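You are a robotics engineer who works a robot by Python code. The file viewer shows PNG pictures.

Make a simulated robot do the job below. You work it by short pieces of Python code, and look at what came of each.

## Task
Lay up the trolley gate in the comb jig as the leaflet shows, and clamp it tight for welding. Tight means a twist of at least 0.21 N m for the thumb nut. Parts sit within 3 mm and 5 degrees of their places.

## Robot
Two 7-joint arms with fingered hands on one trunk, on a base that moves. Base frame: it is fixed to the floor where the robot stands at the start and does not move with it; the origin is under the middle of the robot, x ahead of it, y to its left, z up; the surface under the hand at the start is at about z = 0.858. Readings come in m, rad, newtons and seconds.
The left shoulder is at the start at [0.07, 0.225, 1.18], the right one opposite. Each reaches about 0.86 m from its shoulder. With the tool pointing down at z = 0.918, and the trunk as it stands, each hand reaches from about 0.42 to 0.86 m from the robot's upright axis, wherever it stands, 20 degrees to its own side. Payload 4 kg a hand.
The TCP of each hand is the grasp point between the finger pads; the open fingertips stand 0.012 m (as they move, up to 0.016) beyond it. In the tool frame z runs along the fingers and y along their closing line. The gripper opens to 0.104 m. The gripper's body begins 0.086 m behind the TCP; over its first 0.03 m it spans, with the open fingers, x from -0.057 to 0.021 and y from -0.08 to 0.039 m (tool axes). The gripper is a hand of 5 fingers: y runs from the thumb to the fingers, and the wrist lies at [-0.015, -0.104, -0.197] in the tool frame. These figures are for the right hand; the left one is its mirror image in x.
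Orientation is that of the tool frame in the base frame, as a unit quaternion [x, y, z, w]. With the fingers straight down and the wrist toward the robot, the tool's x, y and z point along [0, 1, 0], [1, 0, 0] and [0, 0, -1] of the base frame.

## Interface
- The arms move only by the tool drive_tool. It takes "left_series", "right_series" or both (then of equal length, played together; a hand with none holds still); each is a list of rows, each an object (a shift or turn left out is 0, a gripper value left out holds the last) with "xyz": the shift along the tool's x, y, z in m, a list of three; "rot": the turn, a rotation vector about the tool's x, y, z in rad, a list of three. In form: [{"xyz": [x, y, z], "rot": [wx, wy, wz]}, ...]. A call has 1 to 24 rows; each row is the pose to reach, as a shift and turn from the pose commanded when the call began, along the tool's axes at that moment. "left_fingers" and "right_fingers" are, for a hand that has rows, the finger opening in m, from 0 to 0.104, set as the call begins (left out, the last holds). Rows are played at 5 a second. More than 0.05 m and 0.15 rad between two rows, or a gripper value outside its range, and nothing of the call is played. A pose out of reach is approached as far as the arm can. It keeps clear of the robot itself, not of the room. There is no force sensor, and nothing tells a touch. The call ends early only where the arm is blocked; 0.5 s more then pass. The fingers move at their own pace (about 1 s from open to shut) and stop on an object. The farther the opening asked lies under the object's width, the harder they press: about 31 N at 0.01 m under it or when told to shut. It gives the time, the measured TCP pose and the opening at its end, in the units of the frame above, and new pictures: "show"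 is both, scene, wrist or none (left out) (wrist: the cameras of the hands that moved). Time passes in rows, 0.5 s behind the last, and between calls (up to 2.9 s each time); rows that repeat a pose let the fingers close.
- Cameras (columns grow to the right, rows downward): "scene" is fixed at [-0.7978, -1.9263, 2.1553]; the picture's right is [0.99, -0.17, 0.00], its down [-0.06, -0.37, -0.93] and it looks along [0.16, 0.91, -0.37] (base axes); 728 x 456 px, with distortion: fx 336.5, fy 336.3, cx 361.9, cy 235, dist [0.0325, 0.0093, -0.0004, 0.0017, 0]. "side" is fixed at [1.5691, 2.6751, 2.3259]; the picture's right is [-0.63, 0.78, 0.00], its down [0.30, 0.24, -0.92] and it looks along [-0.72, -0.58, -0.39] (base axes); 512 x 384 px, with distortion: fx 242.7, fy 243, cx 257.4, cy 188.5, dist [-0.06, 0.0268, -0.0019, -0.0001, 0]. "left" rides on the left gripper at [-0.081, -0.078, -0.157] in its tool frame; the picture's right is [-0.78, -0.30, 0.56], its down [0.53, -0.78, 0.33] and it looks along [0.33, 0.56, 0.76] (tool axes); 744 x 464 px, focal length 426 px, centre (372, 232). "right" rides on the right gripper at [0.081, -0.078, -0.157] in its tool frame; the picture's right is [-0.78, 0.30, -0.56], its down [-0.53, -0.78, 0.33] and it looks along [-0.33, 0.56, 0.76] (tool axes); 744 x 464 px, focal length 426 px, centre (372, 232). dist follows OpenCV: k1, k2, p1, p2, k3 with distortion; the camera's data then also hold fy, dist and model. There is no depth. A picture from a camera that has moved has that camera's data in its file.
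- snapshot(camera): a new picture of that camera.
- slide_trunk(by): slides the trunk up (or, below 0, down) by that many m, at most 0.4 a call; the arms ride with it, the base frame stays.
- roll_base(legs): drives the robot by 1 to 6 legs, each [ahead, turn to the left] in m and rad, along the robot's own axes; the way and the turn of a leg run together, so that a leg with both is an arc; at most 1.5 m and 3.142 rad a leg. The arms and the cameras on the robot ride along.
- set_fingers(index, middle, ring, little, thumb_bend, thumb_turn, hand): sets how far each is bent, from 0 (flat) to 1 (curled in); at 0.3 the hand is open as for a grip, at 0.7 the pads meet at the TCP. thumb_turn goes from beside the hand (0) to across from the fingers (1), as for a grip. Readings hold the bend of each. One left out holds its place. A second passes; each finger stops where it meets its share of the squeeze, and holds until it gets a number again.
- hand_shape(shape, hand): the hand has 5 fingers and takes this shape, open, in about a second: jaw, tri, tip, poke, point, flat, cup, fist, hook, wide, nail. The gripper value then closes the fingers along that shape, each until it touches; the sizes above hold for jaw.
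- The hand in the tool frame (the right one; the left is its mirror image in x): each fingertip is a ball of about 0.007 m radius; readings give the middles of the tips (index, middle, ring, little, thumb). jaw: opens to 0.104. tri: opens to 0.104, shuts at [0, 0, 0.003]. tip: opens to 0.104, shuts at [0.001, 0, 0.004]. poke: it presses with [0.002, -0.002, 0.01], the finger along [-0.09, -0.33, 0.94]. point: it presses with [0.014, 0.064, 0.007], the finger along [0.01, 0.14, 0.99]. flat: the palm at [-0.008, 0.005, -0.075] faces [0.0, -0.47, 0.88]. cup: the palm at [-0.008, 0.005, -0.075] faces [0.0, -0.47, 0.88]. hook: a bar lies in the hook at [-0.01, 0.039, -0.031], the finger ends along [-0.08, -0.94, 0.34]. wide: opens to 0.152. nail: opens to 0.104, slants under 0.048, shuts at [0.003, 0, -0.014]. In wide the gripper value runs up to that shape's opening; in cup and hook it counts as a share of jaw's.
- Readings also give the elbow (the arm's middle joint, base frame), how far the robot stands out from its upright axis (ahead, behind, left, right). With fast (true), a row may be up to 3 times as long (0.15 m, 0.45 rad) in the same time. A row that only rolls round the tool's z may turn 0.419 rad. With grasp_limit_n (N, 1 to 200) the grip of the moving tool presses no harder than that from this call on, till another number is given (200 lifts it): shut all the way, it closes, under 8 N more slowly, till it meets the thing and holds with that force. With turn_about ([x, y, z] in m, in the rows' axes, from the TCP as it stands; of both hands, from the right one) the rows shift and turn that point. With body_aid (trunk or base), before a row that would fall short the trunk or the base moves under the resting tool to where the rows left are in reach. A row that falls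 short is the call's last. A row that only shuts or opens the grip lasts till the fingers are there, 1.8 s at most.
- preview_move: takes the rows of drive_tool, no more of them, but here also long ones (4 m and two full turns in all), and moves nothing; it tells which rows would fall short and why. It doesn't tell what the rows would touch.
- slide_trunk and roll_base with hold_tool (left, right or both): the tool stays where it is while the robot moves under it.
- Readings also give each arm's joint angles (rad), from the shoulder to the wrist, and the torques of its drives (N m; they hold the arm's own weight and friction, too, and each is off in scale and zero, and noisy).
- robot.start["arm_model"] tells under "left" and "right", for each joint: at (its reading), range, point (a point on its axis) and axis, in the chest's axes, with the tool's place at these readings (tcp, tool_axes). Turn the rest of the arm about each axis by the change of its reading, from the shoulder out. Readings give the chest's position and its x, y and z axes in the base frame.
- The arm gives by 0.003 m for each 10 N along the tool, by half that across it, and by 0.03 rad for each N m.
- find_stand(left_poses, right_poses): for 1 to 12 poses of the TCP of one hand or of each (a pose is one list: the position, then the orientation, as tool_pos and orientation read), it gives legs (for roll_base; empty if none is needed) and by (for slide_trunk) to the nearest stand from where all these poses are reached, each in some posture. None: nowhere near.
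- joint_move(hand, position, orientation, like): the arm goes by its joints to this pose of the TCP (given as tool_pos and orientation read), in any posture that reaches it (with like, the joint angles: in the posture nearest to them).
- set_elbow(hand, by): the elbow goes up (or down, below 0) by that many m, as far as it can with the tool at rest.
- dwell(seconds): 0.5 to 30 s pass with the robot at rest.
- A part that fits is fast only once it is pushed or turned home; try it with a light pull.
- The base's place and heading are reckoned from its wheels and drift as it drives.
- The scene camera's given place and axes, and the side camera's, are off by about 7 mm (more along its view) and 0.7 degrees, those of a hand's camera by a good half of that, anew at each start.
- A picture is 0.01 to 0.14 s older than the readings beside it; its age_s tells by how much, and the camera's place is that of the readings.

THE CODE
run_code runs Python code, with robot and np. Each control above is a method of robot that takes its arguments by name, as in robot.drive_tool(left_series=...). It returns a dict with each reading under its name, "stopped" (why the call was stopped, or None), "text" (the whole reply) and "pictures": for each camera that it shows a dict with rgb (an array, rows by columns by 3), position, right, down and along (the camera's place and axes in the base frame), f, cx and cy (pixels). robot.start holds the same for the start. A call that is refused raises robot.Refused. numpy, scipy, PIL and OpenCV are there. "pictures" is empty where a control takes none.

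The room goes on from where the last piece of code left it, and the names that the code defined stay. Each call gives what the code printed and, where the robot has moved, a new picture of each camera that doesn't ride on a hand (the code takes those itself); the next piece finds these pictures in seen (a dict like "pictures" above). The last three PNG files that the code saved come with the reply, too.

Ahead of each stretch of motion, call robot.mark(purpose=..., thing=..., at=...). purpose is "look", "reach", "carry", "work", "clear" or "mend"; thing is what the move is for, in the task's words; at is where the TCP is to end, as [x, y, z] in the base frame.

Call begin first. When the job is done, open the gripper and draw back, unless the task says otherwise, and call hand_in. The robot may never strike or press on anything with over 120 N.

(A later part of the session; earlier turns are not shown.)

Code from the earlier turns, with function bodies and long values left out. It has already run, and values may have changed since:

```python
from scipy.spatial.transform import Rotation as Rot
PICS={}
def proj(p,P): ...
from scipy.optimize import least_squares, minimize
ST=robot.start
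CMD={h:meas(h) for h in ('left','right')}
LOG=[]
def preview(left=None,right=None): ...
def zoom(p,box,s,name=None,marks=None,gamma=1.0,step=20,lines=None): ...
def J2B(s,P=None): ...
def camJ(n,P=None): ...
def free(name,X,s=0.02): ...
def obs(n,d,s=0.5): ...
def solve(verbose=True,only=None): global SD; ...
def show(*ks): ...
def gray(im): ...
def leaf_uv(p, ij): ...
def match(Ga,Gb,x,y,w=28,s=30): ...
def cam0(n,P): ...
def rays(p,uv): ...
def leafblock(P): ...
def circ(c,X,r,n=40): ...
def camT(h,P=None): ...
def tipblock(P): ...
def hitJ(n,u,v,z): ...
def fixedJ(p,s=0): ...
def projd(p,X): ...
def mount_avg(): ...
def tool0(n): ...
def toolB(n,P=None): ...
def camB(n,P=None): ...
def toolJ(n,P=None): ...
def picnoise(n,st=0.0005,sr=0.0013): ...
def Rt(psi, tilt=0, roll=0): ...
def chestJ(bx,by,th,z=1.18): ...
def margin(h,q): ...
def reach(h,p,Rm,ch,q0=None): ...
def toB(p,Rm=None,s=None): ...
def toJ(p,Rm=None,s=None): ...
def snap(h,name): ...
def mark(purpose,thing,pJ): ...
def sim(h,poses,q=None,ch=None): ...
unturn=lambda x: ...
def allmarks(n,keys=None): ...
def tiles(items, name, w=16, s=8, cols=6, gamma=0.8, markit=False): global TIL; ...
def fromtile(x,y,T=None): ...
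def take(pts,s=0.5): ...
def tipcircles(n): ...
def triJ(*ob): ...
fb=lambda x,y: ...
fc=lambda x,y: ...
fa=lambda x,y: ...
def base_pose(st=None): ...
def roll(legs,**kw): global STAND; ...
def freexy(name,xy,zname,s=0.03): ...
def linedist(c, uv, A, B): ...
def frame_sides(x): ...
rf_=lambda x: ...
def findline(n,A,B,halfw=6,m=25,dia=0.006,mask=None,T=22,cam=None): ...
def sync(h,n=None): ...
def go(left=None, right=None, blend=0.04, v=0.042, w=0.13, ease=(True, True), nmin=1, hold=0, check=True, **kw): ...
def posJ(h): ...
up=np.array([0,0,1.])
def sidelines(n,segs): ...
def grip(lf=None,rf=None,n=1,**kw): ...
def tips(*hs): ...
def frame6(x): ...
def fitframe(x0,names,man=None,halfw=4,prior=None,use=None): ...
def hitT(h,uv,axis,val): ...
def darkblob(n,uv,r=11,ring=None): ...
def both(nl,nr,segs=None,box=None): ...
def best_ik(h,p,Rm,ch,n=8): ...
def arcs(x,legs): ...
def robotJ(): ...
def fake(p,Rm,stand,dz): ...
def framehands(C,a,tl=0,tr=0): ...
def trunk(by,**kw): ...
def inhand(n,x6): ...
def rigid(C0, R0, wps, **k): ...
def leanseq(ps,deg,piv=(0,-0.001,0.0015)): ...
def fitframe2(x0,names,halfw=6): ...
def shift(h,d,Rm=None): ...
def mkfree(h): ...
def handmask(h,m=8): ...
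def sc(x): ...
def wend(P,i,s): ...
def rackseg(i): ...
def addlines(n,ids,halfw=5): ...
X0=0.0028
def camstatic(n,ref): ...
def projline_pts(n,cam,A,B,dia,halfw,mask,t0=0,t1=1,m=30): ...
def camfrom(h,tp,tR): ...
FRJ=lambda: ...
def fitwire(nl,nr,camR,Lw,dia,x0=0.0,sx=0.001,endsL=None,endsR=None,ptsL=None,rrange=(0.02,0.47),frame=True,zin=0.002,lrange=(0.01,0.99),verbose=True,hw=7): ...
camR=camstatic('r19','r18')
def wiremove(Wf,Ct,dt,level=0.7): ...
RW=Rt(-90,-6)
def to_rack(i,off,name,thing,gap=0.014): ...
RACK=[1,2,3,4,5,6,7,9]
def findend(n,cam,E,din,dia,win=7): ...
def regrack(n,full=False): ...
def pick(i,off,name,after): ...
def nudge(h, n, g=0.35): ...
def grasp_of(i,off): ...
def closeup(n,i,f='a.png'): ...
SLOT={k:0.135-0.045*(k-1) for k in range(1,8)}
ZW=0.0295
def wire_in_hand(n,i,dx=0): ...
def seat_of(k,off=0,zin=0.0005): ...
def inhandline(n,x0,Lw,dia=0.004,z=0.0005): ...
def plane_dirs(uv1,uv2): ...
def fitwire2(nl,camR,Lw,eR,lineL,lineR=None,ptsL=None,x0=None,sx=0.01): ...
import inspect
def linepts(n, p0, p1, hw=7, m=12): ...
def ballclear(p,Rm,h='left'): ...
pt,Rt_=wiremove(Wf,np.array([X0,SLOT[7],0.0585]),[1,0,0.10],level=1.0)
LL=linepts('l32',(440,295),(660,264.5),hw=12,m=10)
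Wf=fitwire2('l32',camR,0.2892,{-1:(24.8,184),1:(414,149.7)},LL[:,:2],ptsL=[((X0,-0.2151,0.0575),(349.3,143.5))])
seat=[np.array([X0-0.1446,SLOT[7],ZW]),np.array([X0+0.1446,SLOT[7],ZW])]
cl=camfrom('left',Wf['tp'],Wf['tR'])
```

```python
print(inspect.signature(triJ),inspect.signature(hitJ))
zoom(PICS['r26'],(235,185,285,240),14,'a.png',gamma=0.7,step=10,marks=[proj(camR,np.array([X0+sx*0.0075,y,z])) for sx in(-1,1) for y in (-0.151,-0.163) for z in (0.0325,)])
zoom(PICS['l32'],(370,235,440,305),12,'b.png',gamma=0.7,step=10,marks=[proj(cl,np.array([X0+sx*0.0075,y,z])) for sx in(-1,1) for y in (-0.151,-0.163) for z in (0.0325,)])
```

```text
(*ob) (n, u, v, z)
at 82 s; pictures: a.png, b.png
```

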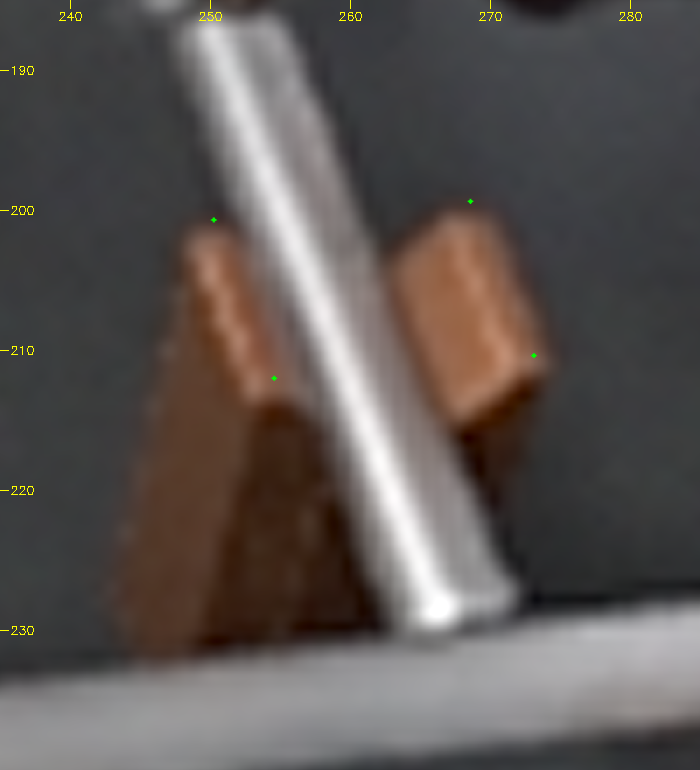

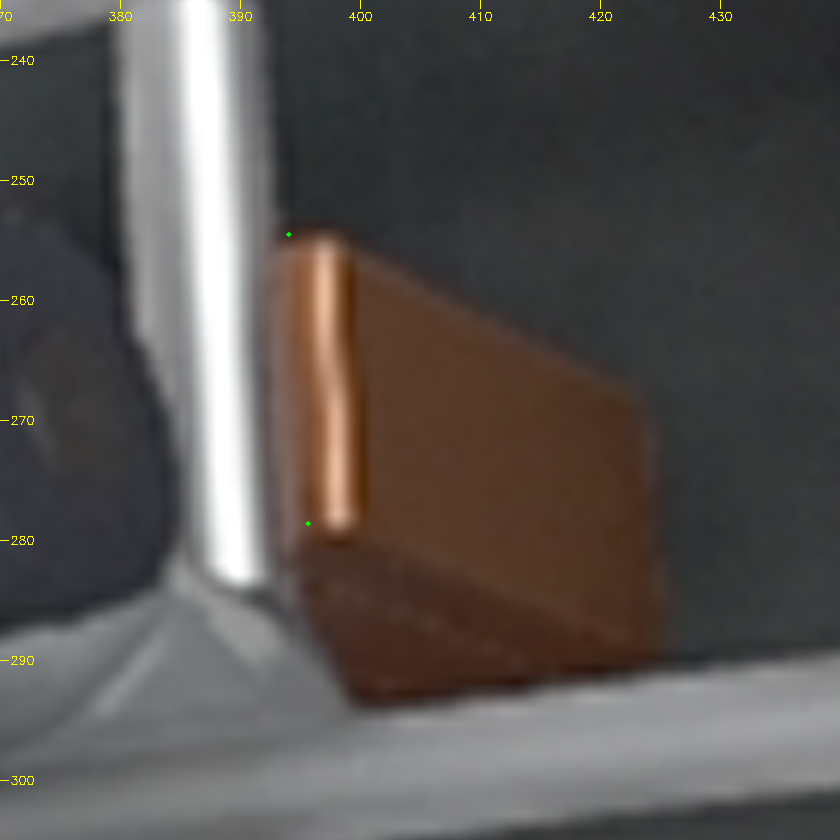

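```python
def relpose(Wf,Aend,Yc,zc,theta):
    # wire through Aend and centre (.,Yc,zc); hand turned by theta about the wire
    L=np.linalg.norm(Wf['B']-Wf['A'])/2
    dx=np.sqrt(L**2-(Yc-Aend[1])**2-(zc-Aend[2])**2); Ct=np.array([Aend[0]+dx,Yc,zc]); dt=(Ct-Aend)/L
    d=(Wf['B']-Wf['A'])/(2*L); w=np.cross(d,dt); dR=Rot.from_rotvec(dt*theta).as_matrix()@Rot.from_rotvec(w).as_matrix()
    C=(Wf['A']+Wf['B'])/2
    tp=Ct+dR@(Wf['tp']-C); tR=dR@Wf['tR']
    p,Rm=toJ(*CMD['left'])
    return tp,tR,p+tp-Wf['tp'],dR@Rm
def clear_open(tp,tR):
    out=[]
    for a in (4.5,9,13):
        T=np.array([[-9,a,3.9],[9,a,3.9],[0,-a-0.8,3.0]])/1000; W=tp+T@tR.T
        cw=np.hypot(W[:,0]-X0,W[:,2]-0.0245)-0.010
        fk_=[min(np.linalg.norm([w[0]-(X0+s*0.008),w[1]-np.clip(w[1],-0.163,-0.151),w[2]-0.0318]) for s in(-1,1))-0.007 for w in W]
        out.append(np.r_[cw,fk_]*1000)
    return np.array(out).round(1)
for th,Yc,zc in ((0,-0.141,0.0485),(-0.2,-0.139,0.049),(-0.3,-0.1378,0.0495)):
    tp,tR,pc,Rc=relpose(Wf,np.array([-0.1414,-0.135,0.0302]),Yc,zc,th)
    print(th,tp,'passage',(tp+tR@[0,-0.0022,0.0033])*1000,'z axis',tR[:,2]); print(clear_open(tp,tR))
    print(preview(left=[toB(pc,Rc)])[:100])
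```

```text
0 [ 0.0023 -0.1369  0.0402] passage [   1.5426 -134.5579   37.0646] z axis [-0.004   0.0669 -0.9978]
[[ 3.7  5.   3.3  1.3  6.9 14. ]
 [ 2.7  5.8  3.9 -1.8  3.2 17.7]
 [ 1.8  6.5  4.5 -2.2  0.6 21.2]]
every row is in reach
left fingertips at the last pose, as now bent (base frame): [[0.599, -0.064, 0
-0.2 [ 0.0023 -0.1366  0.0401] passage [   1.5687 -134.9524   36.514 ] z axis [-0.0079 -0.1325 -0.9912]
[[ 4.8  5.1  2.1  1.7  6.3 13.4]
 [ 4.6  6.4  1.9 -0.3  3.1 17. ]
 [ 4.6  7.6  1.9  0.1  1.2 20.4]]
every row is in reach
left fingertips at the last pose, as now bent (base frame): [[0.599, -0.064, 0
-0.3 [ 0.0023 -0.1363  0.0404] passage [   1.5617 -135.0191   36.6715] z axis [-0.0077 -0.2308 -0.973 ]
[[ 5.8  5.5  2.   2.5  6.4 13.3]
 [ 6.   7.1  1.4  1.1  3.5 16.8]
 [ 6.4  8.6  1.1  1.8  2.1 20.1]]
every row is in reach
left fingertips at the last pose, as now bent (base frame): [[0.599, -0.064, 0
at 82 s; pictures: scene, side
```

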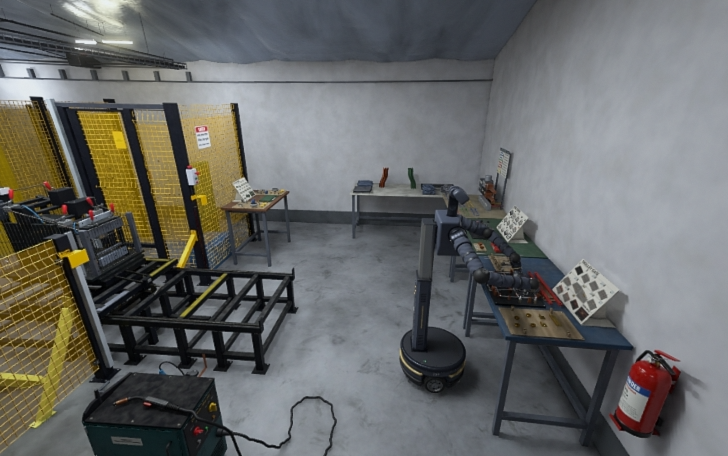

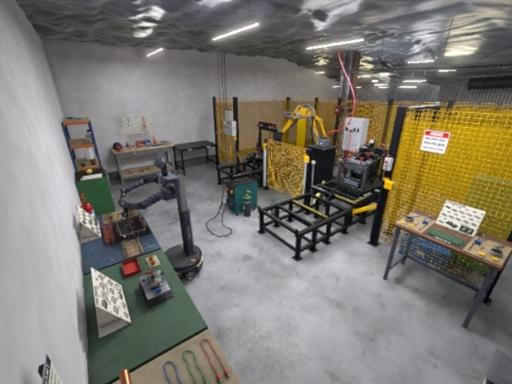

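```python
_,_,p1,R1=relpose(Wf,np.array([-0.1414,-0.135,0.0400]),-0.1385,0.057,-0.22)
tp,tR,p2,R2=relpose(Wf,np.array([-0.1414,-0.135,0.0305]),-0.1385,0.0497,-0.22)
mark('carry','long wire',p2)
go(left=[(p1,R1),(p2,R2)],v=0.004,w=0.07,blend=0.004)
snap('left','l33'); snap('right','r27')
zoom(PICS['l33'],(200,0,744,464),2,'a.png',gamma=0.8,step=50)
zoom(PICS['r27'],(0,100,460,300),3.3,'b.png',gamma=0.8,step=20)
```

```text
left t 83.7 pos [ 0.6068 -0.0576  0.9089] err mm [-0.6 -0.1  0.2] rot err [0.001 0.003 0.002] gap 0.0 q [1.117, 0.087, -1.621, 1.21, 1.377, -0.559, -0.211] stopped None
at 84 s; pictures: scene, side, a.png, b.png
```

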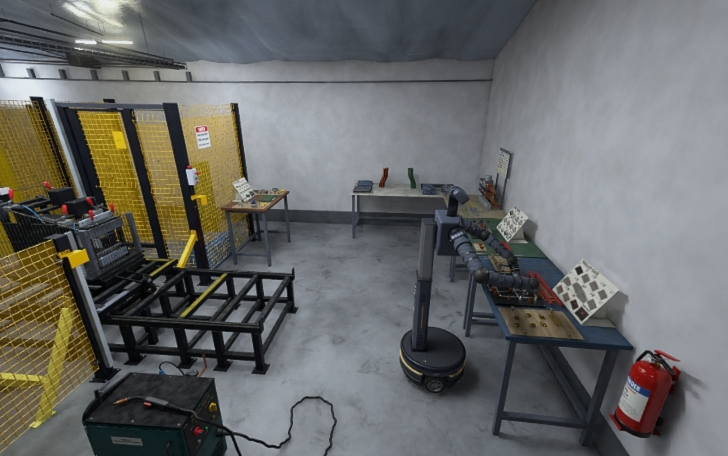

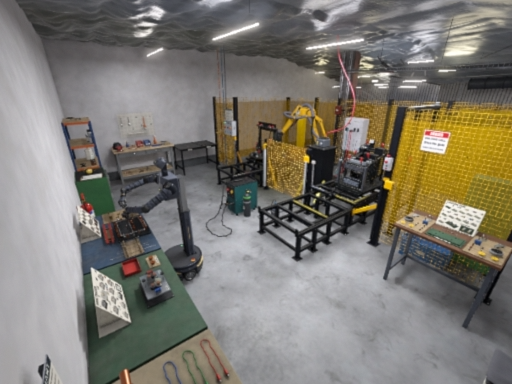

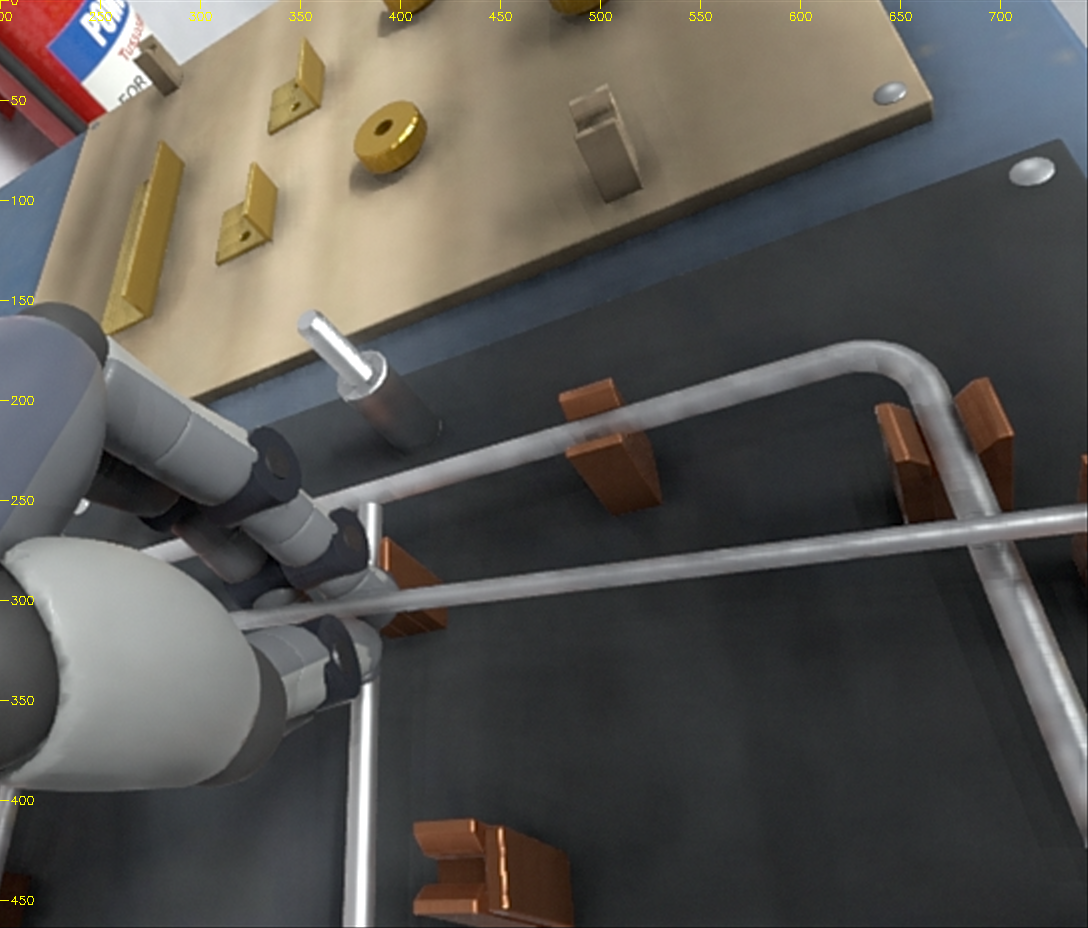

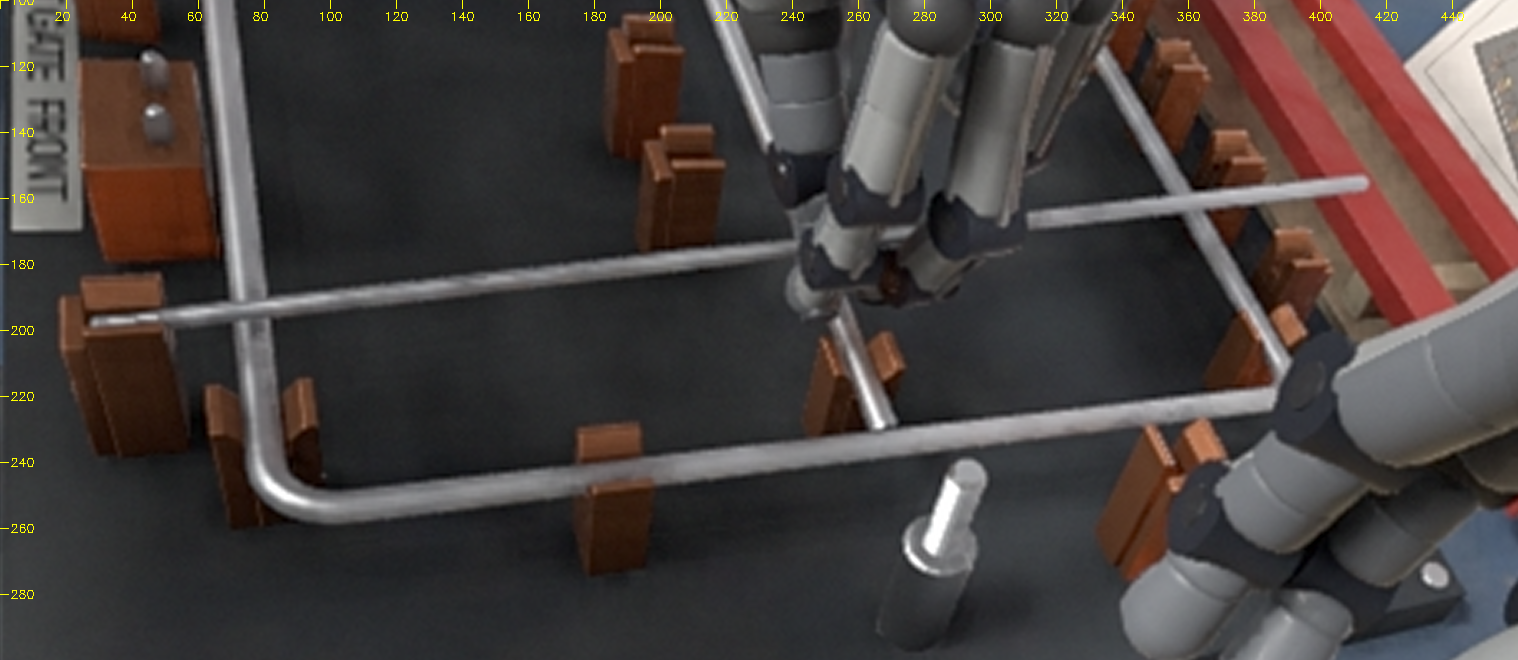

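```python
LL=linepts('l33',(440,295.5),(660,267),hw=12,m=10)
Wf=fitwire2('l33',camR,0.2892,{-1:(27.5,198.3),1:(413.8,155.3)},LL[:,:2],ptsL=[((X0,-0.2151,0.0575),(354.7,160))])
print('passage',(Wf['tp']+Wf['tR']@[0,-0.0022,0.0033])*1000); print(clear_open(Wf['tp'],Wf['tR']))
zoom(PICS['r27'],(5,165,95,245),11,'a.png',gamma=0.7,step=10,marks=[proj(camR,Wf['A']),proj(camR,seat[0])])
```

```text
cost 13.5 in hand [  -1.5    3.    -8.3  382.5 -137.1] A [-142.5 -134.7   31.9] B [ 144.2 -142.    69.2] C [   0.9 -138.3   50.6]
passage [   0.6194 -134.776    38.2584]
[[ 6.9  6.1  4.   3.2  7.2 13.8]
 [ 6.9  7.4  3.7  1.5  4.1 17.3]
 [ 6.9  8.6  3.7  1.8  2.5 20.7]]
at 84 s; pictures: a.png
```

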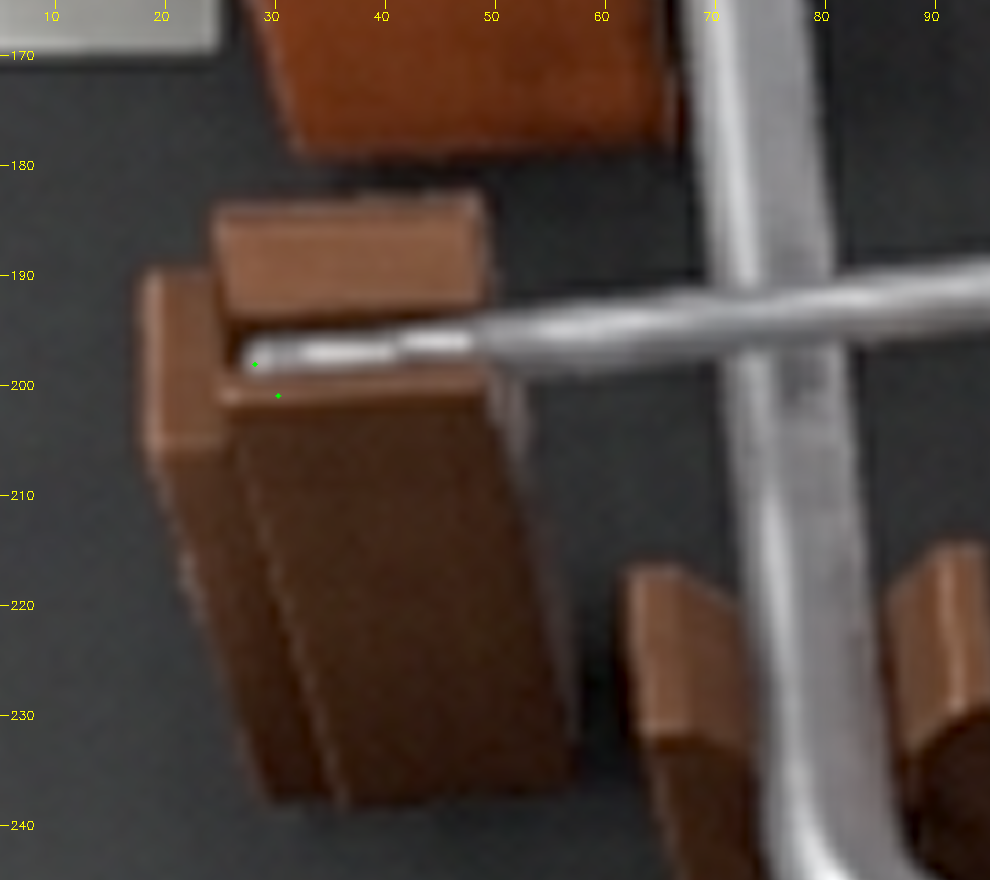

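```python
mark('clear','long wire',toJ(*CMD['left'])[0])
grip(lf=0.011); tips('left')
snap('left','l34'); snap('right','r28')
zoom(PICS['l34'],(200,0,744,464),2,'a.png',gamma=0.8,step=50)
zoom(PICS['r28'],(0,100,460,300),3.3,'b.png',gamma=0.8,step=20,marks=[proj(camR,s) for s in seat])
```

```text
left t 84.8 pos [ 0.6071 -0.058   0.909 ] err mm [-0.3 -0.5  0.3] rot err [0.001 0.003 0.002] gap 0.0118 q [1.117, 0.087, -1.621, 1.208, 1.379, -0.559, -0.213] stopped None
left 0.0118 [[-7.8, 12.0, 4.2], [8.0, 12.7, 3.7], [-0.1, -13.4, 2.7]] [0.66, 0.65, 0.96, 0.97, 0.65, 1.0]
at 85 s; pictures: scene, side, a.png, b.png
```

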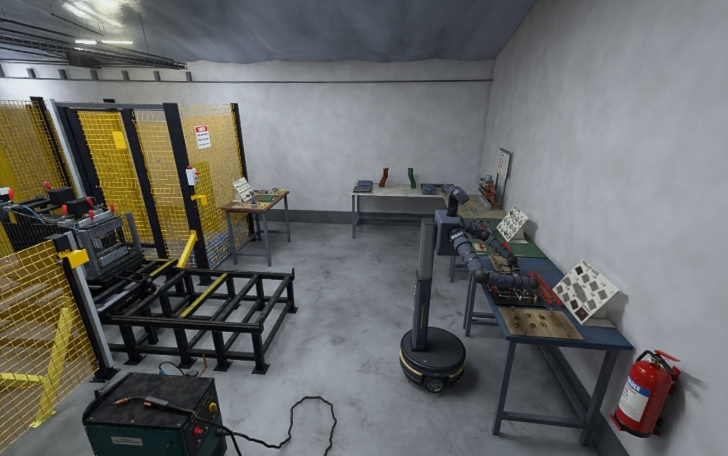

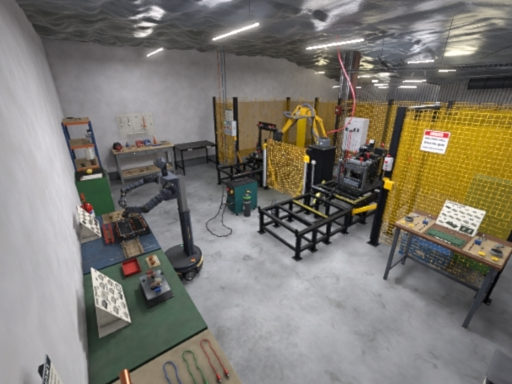

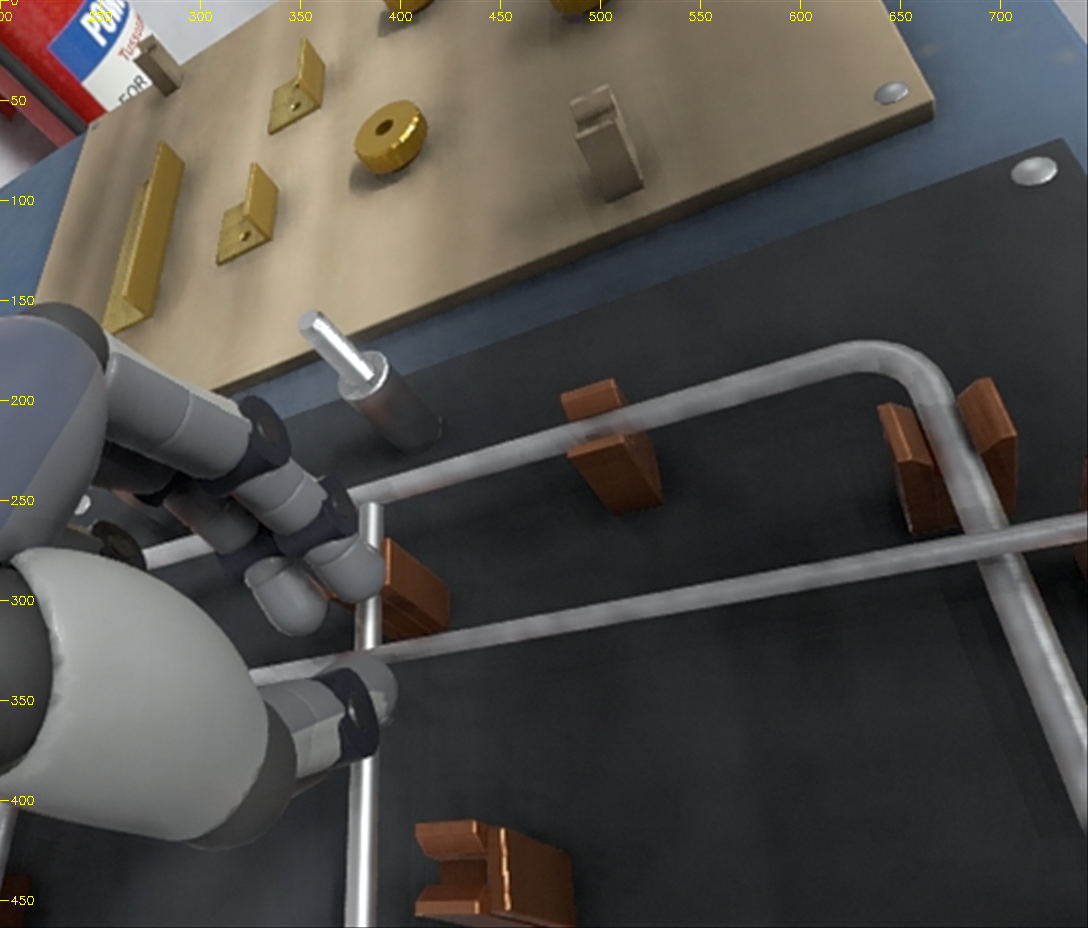

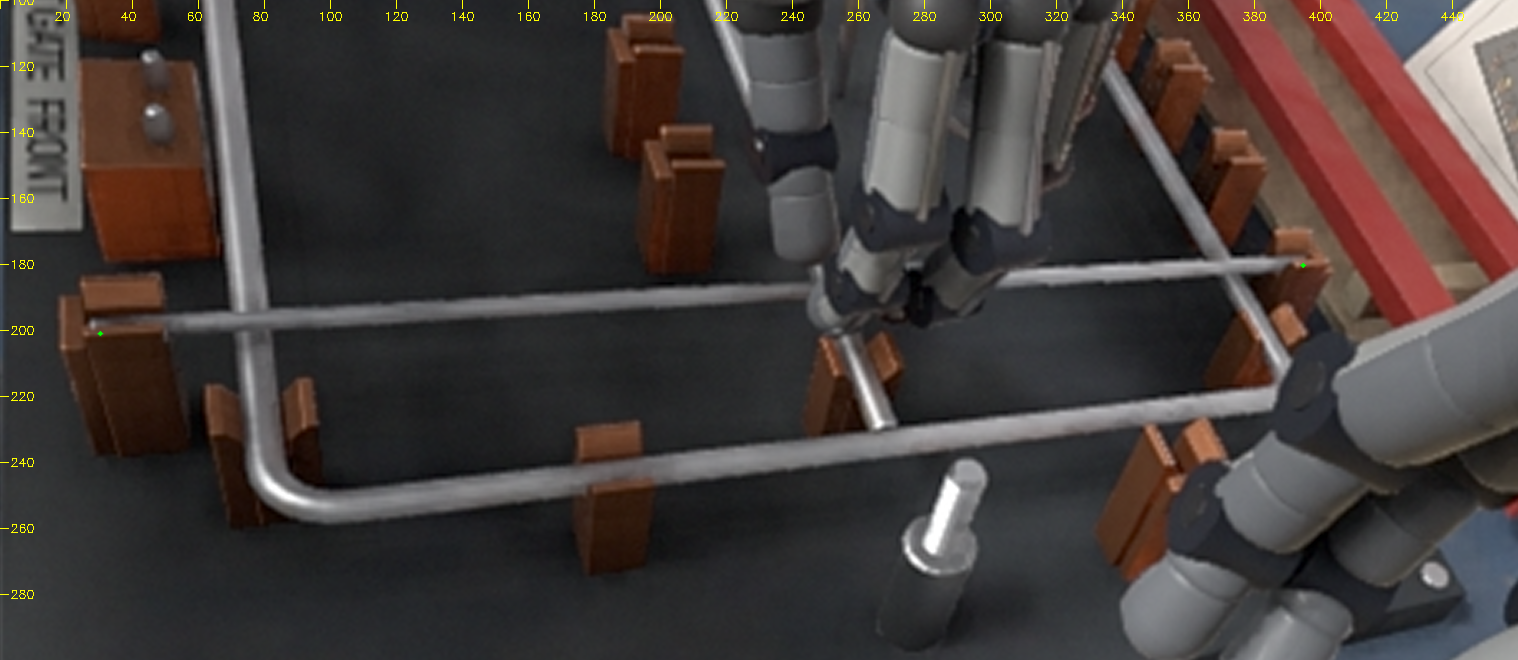

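```python
LR=np.vstack([linepts('r28',(90,196.3),(235,188.8),hw=6,m=8),linepts('r28',(308,184.7),(362,181),hw=5,m=4)])
LL=linepts('l34',(440,318.5),(660,277.5),hw=12,m=8)
print(linedist(camR,LR[:,:2],*seat).round(2)); print(linedist(camJ('l34'),LL[:,:2],*seat).round(2))
def fitline(obs_,A,B):
    def rr(x):
        a=A+[0,x[0],x[1]]; b=B+[0,x[2],x[3]]
        return np.concatenate([linedist(c,uv,a,b) for c,uv in obs_]+[x/0.01])
    return least_squares(rr,np.zeros(4),x_scale=0.001).x*1000
print(fitline([(camR,LR[:,:2]),(camJ('l34'),LL[:,:2])],*seat))
zoom(PICS['r28'],(5,165,95,245),11,'a.png',gamma=0.7,step=10,marks=[proj(camR,seat[0])],lines=[proj(camR,np.array(seat))])
zoom(PICS['r28'],(350,150,420,210),12,'b.png',gamma=0.7,step=10,marks=[proj(camR,seat[1])],lines=[proj(camR,np.array(seat))])
```

```text
[-1.62 -1.27 -1.16 -1.31 -1.33 -0.97 -1.49 -1.26 -0.84 -1.18 -1.14 -0.98]
[-1.16 -1.07 -0.99 -1.16 -0.95 -1.12 -0.91 -1.21]
[0.6236 0.707  0.9071 0.4434]
at 85 s; pictures: a.png, b.png
```

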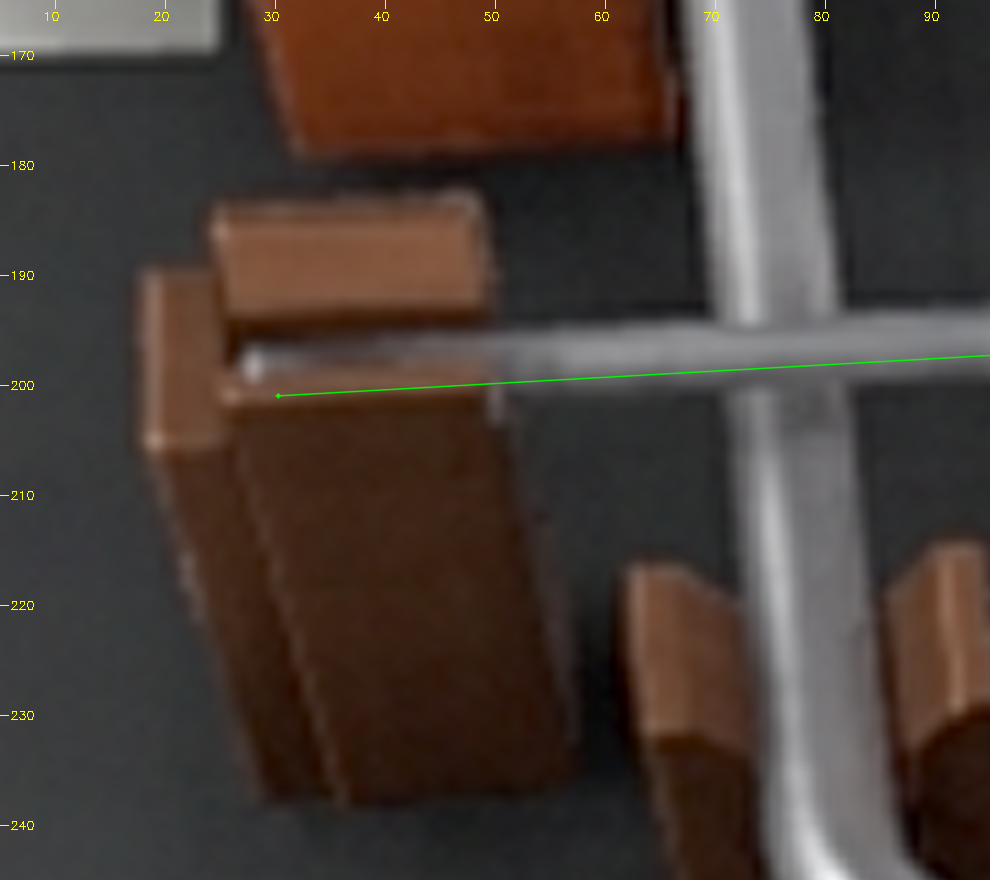

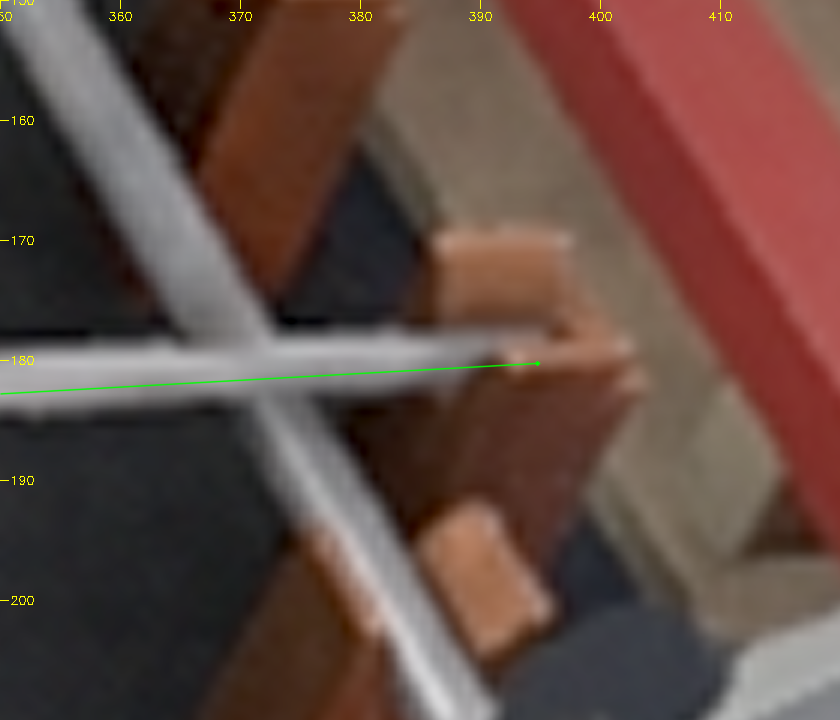

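```python
def grasp_of(i,off,zin=0.0015):
    A,B=rackseg(i); return (A+B)/2+[off,0,0]-RW@[0,0,zin]
print(grasp_of(6,0),grasp_of(7,0))
print(preview(left=[toB(grasp_of(6,0)+0.07*up,RW),toB(grasp_of(6,0),RW)])[:300])
print(preview(left=[toB(grasp_of(7,0)+0.07*up,RW),toB(grasp_of(7,0),RW)])[:300])
nudge('left','l34')
to_rack(6,0,'l35','long wire')
```

```text
[0.0632 0.4466 0.0172] [0.0629 0.4792 0.0172]
every row is in reach
left fingertips at the last pose, as now bent (base frame): [[0.806, 0.48, 0.878], [0.821, 0.475, 0.878], [0.841, 0.483, 0.94], [0.853, 0.481, 0.947], [0.82, 0.502, 0.882]]
left hand would fall short: row 2 (row 2: the arm is stretched; short by 0.047 m and 0.0 rad; the last pose is in reach with the trunk moved by -0.05 m; with body_aid the robot looks for a place from which the rows are in reach)
left fingertips at the last pose, as now bent (base frame): [[0.814, 0.
left t 88.9 pos [0.8138 0.4902 0.8998] err mm [-3.2  1.6 -1.9] rot err [-0.006  0.     0.002] gap 0.0126 q [1.157, 0.651, -1.36, 0.443, 2.004, -1.431, -1.95] stopped None
[0.0596 0.4473 0.033 ] [0.0632 0.4466 0.0172]
at 89 s; pictures: scene, side, a.png
```

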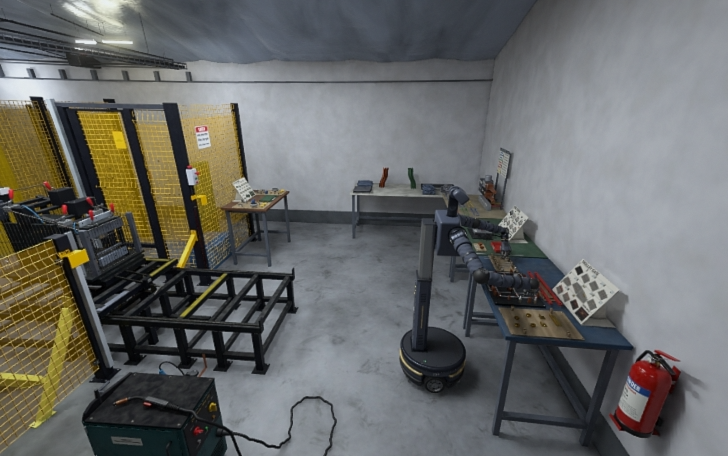

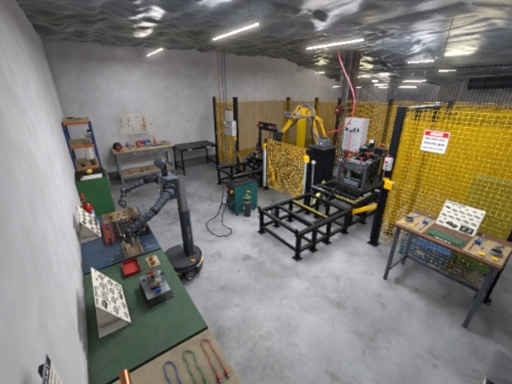

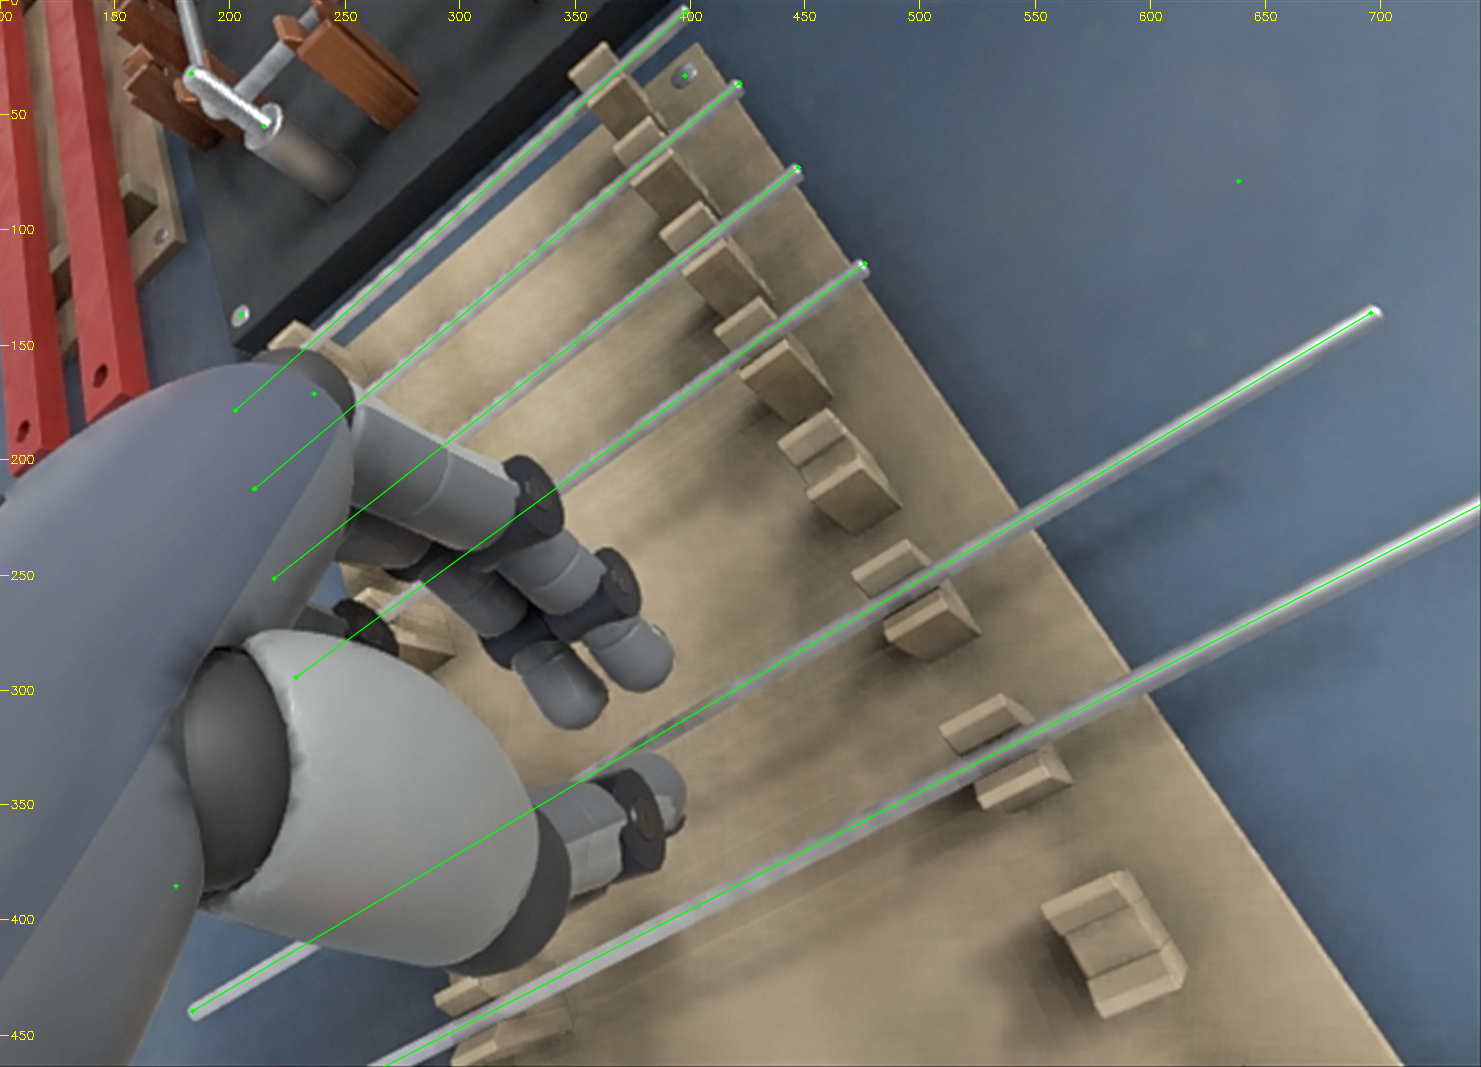

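```python
snap('left','l36'); print(toolJ('l35')[0],toolJ('l36')[0],toJ(*CMD['left'])[0]); print(Rot.from_matrix(toolJ('l36')[1]@RW.T).as_rotvec())
regrack('l36'); print(toolJ('l36')[0], wire_in_hand('l36',6), rackseg(6))
zoom(PICS['l36'],(100,0,744,464),2.3,'a.png',marks=list(allmarks('l36').values()),lines=sidelines('l36',[rackseg(j) for j in RACK]),gamma=0.8,step=50);
```

```text
[0.0596 0.4473 0.033 ] [0.0596 0.4473 0.033 ] [0.0632 0.4466 0.0352]
[-0.0069 -0.0005  0.0025]
l36 n 4 rms 0.52 []
[(1, 28), (2, 26), (3, 18), (4, 17), (6, 20), (7, 25)] ['w2n', 'w3n', 'w4n', 'w6n']
l36_t0=0.1±0.2, l36_t1=-0.5±0.1, l36_t2=0.2±0.2, l36_r0=-0.4±1.2, l36_r1=-0.1±1.2, l36_r2=-0.3±0.9
[0.0598 0.4469 0.0332] [ 3.3336  1.8539 17.4088] (array([-0.0814,  0.4467,  0.0157]), array([0.2077, 0.4468, 0.0157]))
at 89 s; pictures: a.png
```

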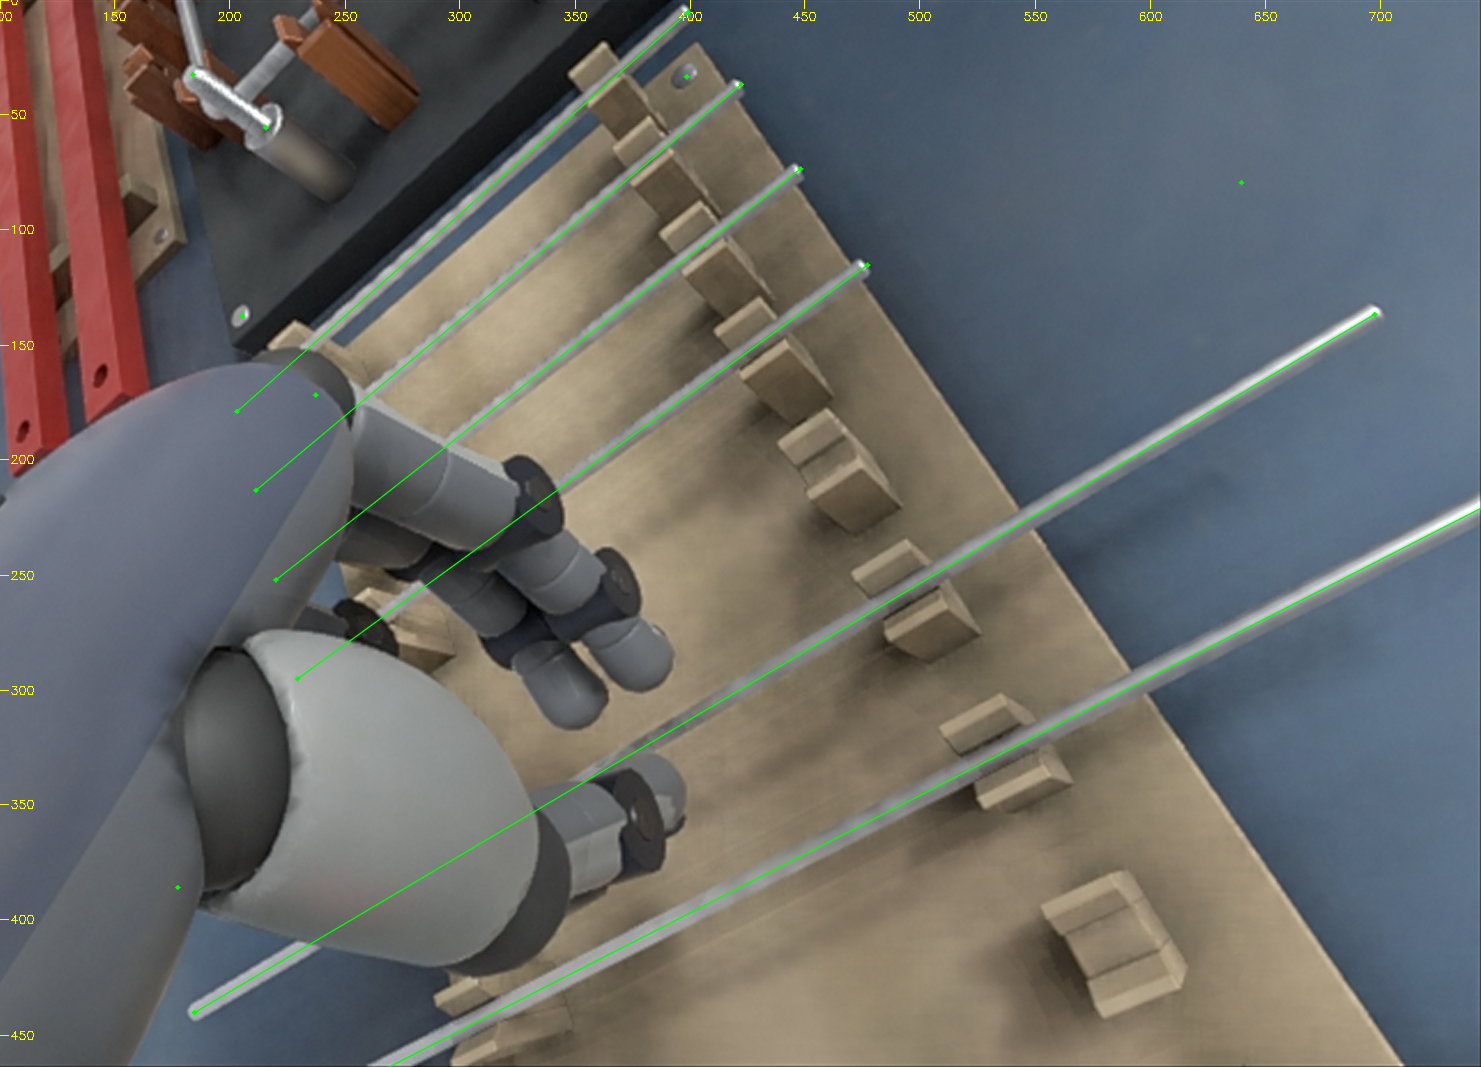

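```python
RK=Rt(-90,-11)
def grasp_of(i,off,zin=0.0015,R_=None):
    R_=RW if R_ is None else R_
    A,B=rackseg(i); return (A+B)/2+[off,0,0]-R_@[0,-0.0003,zin]
nudge('left','l36',0.5)
g=grasp_of(6,0,R_=RK); print(g)
go(left=[(g,RK)],v=0.008,check=True)
snap('left','l37'); regrack('l37'); print(toolJ('l37')[0], wire_in_hand('l37',6), Rot.from_matrix(toolJ('l37')[1]@RK.T).as_rotvec())
zoom(PICS['l37'],(100,0,744,464),2.3,'a.png',marks=list(allmarks('l37').values()),lines=sidelines('l37',[rackseg(j) for j in RACK]),gamma=0.8,step=50);
```

```text
[0.0632 0.4462 0.0171]
left t 90.4 pos [0.8184 0.488  0.883 ] err mm [ 1.5 -0.2 -0.6] rot err [ 0.002 -0.002  0.003] gap 0.0126 q [1.148, 0.634, -1.393, 0.48, 1.937, -1.353, -1.894] stopped None
l37 n 3 rms 0.85 []
[(1, 28), (2, 23), (3, 19), (4, 17), (6, 20), (7, 23)] ['w3n', 'w4n', 'w6n']
l37_t0=-0.4±0.2, l37_t1=0.4±0.1, l37_t2=-0.3±0.2, l37_r0=0.1±1.2, l37_r1=0.1±1.2, l37_r2=-0.1±0.9
[0.0646 0.4462 0.0164] [-1.4904 -0.4062  0.8032] [ 0.0023 -0.0012  0.0027]
at 90 s; pictures: scene, side, a.png
```

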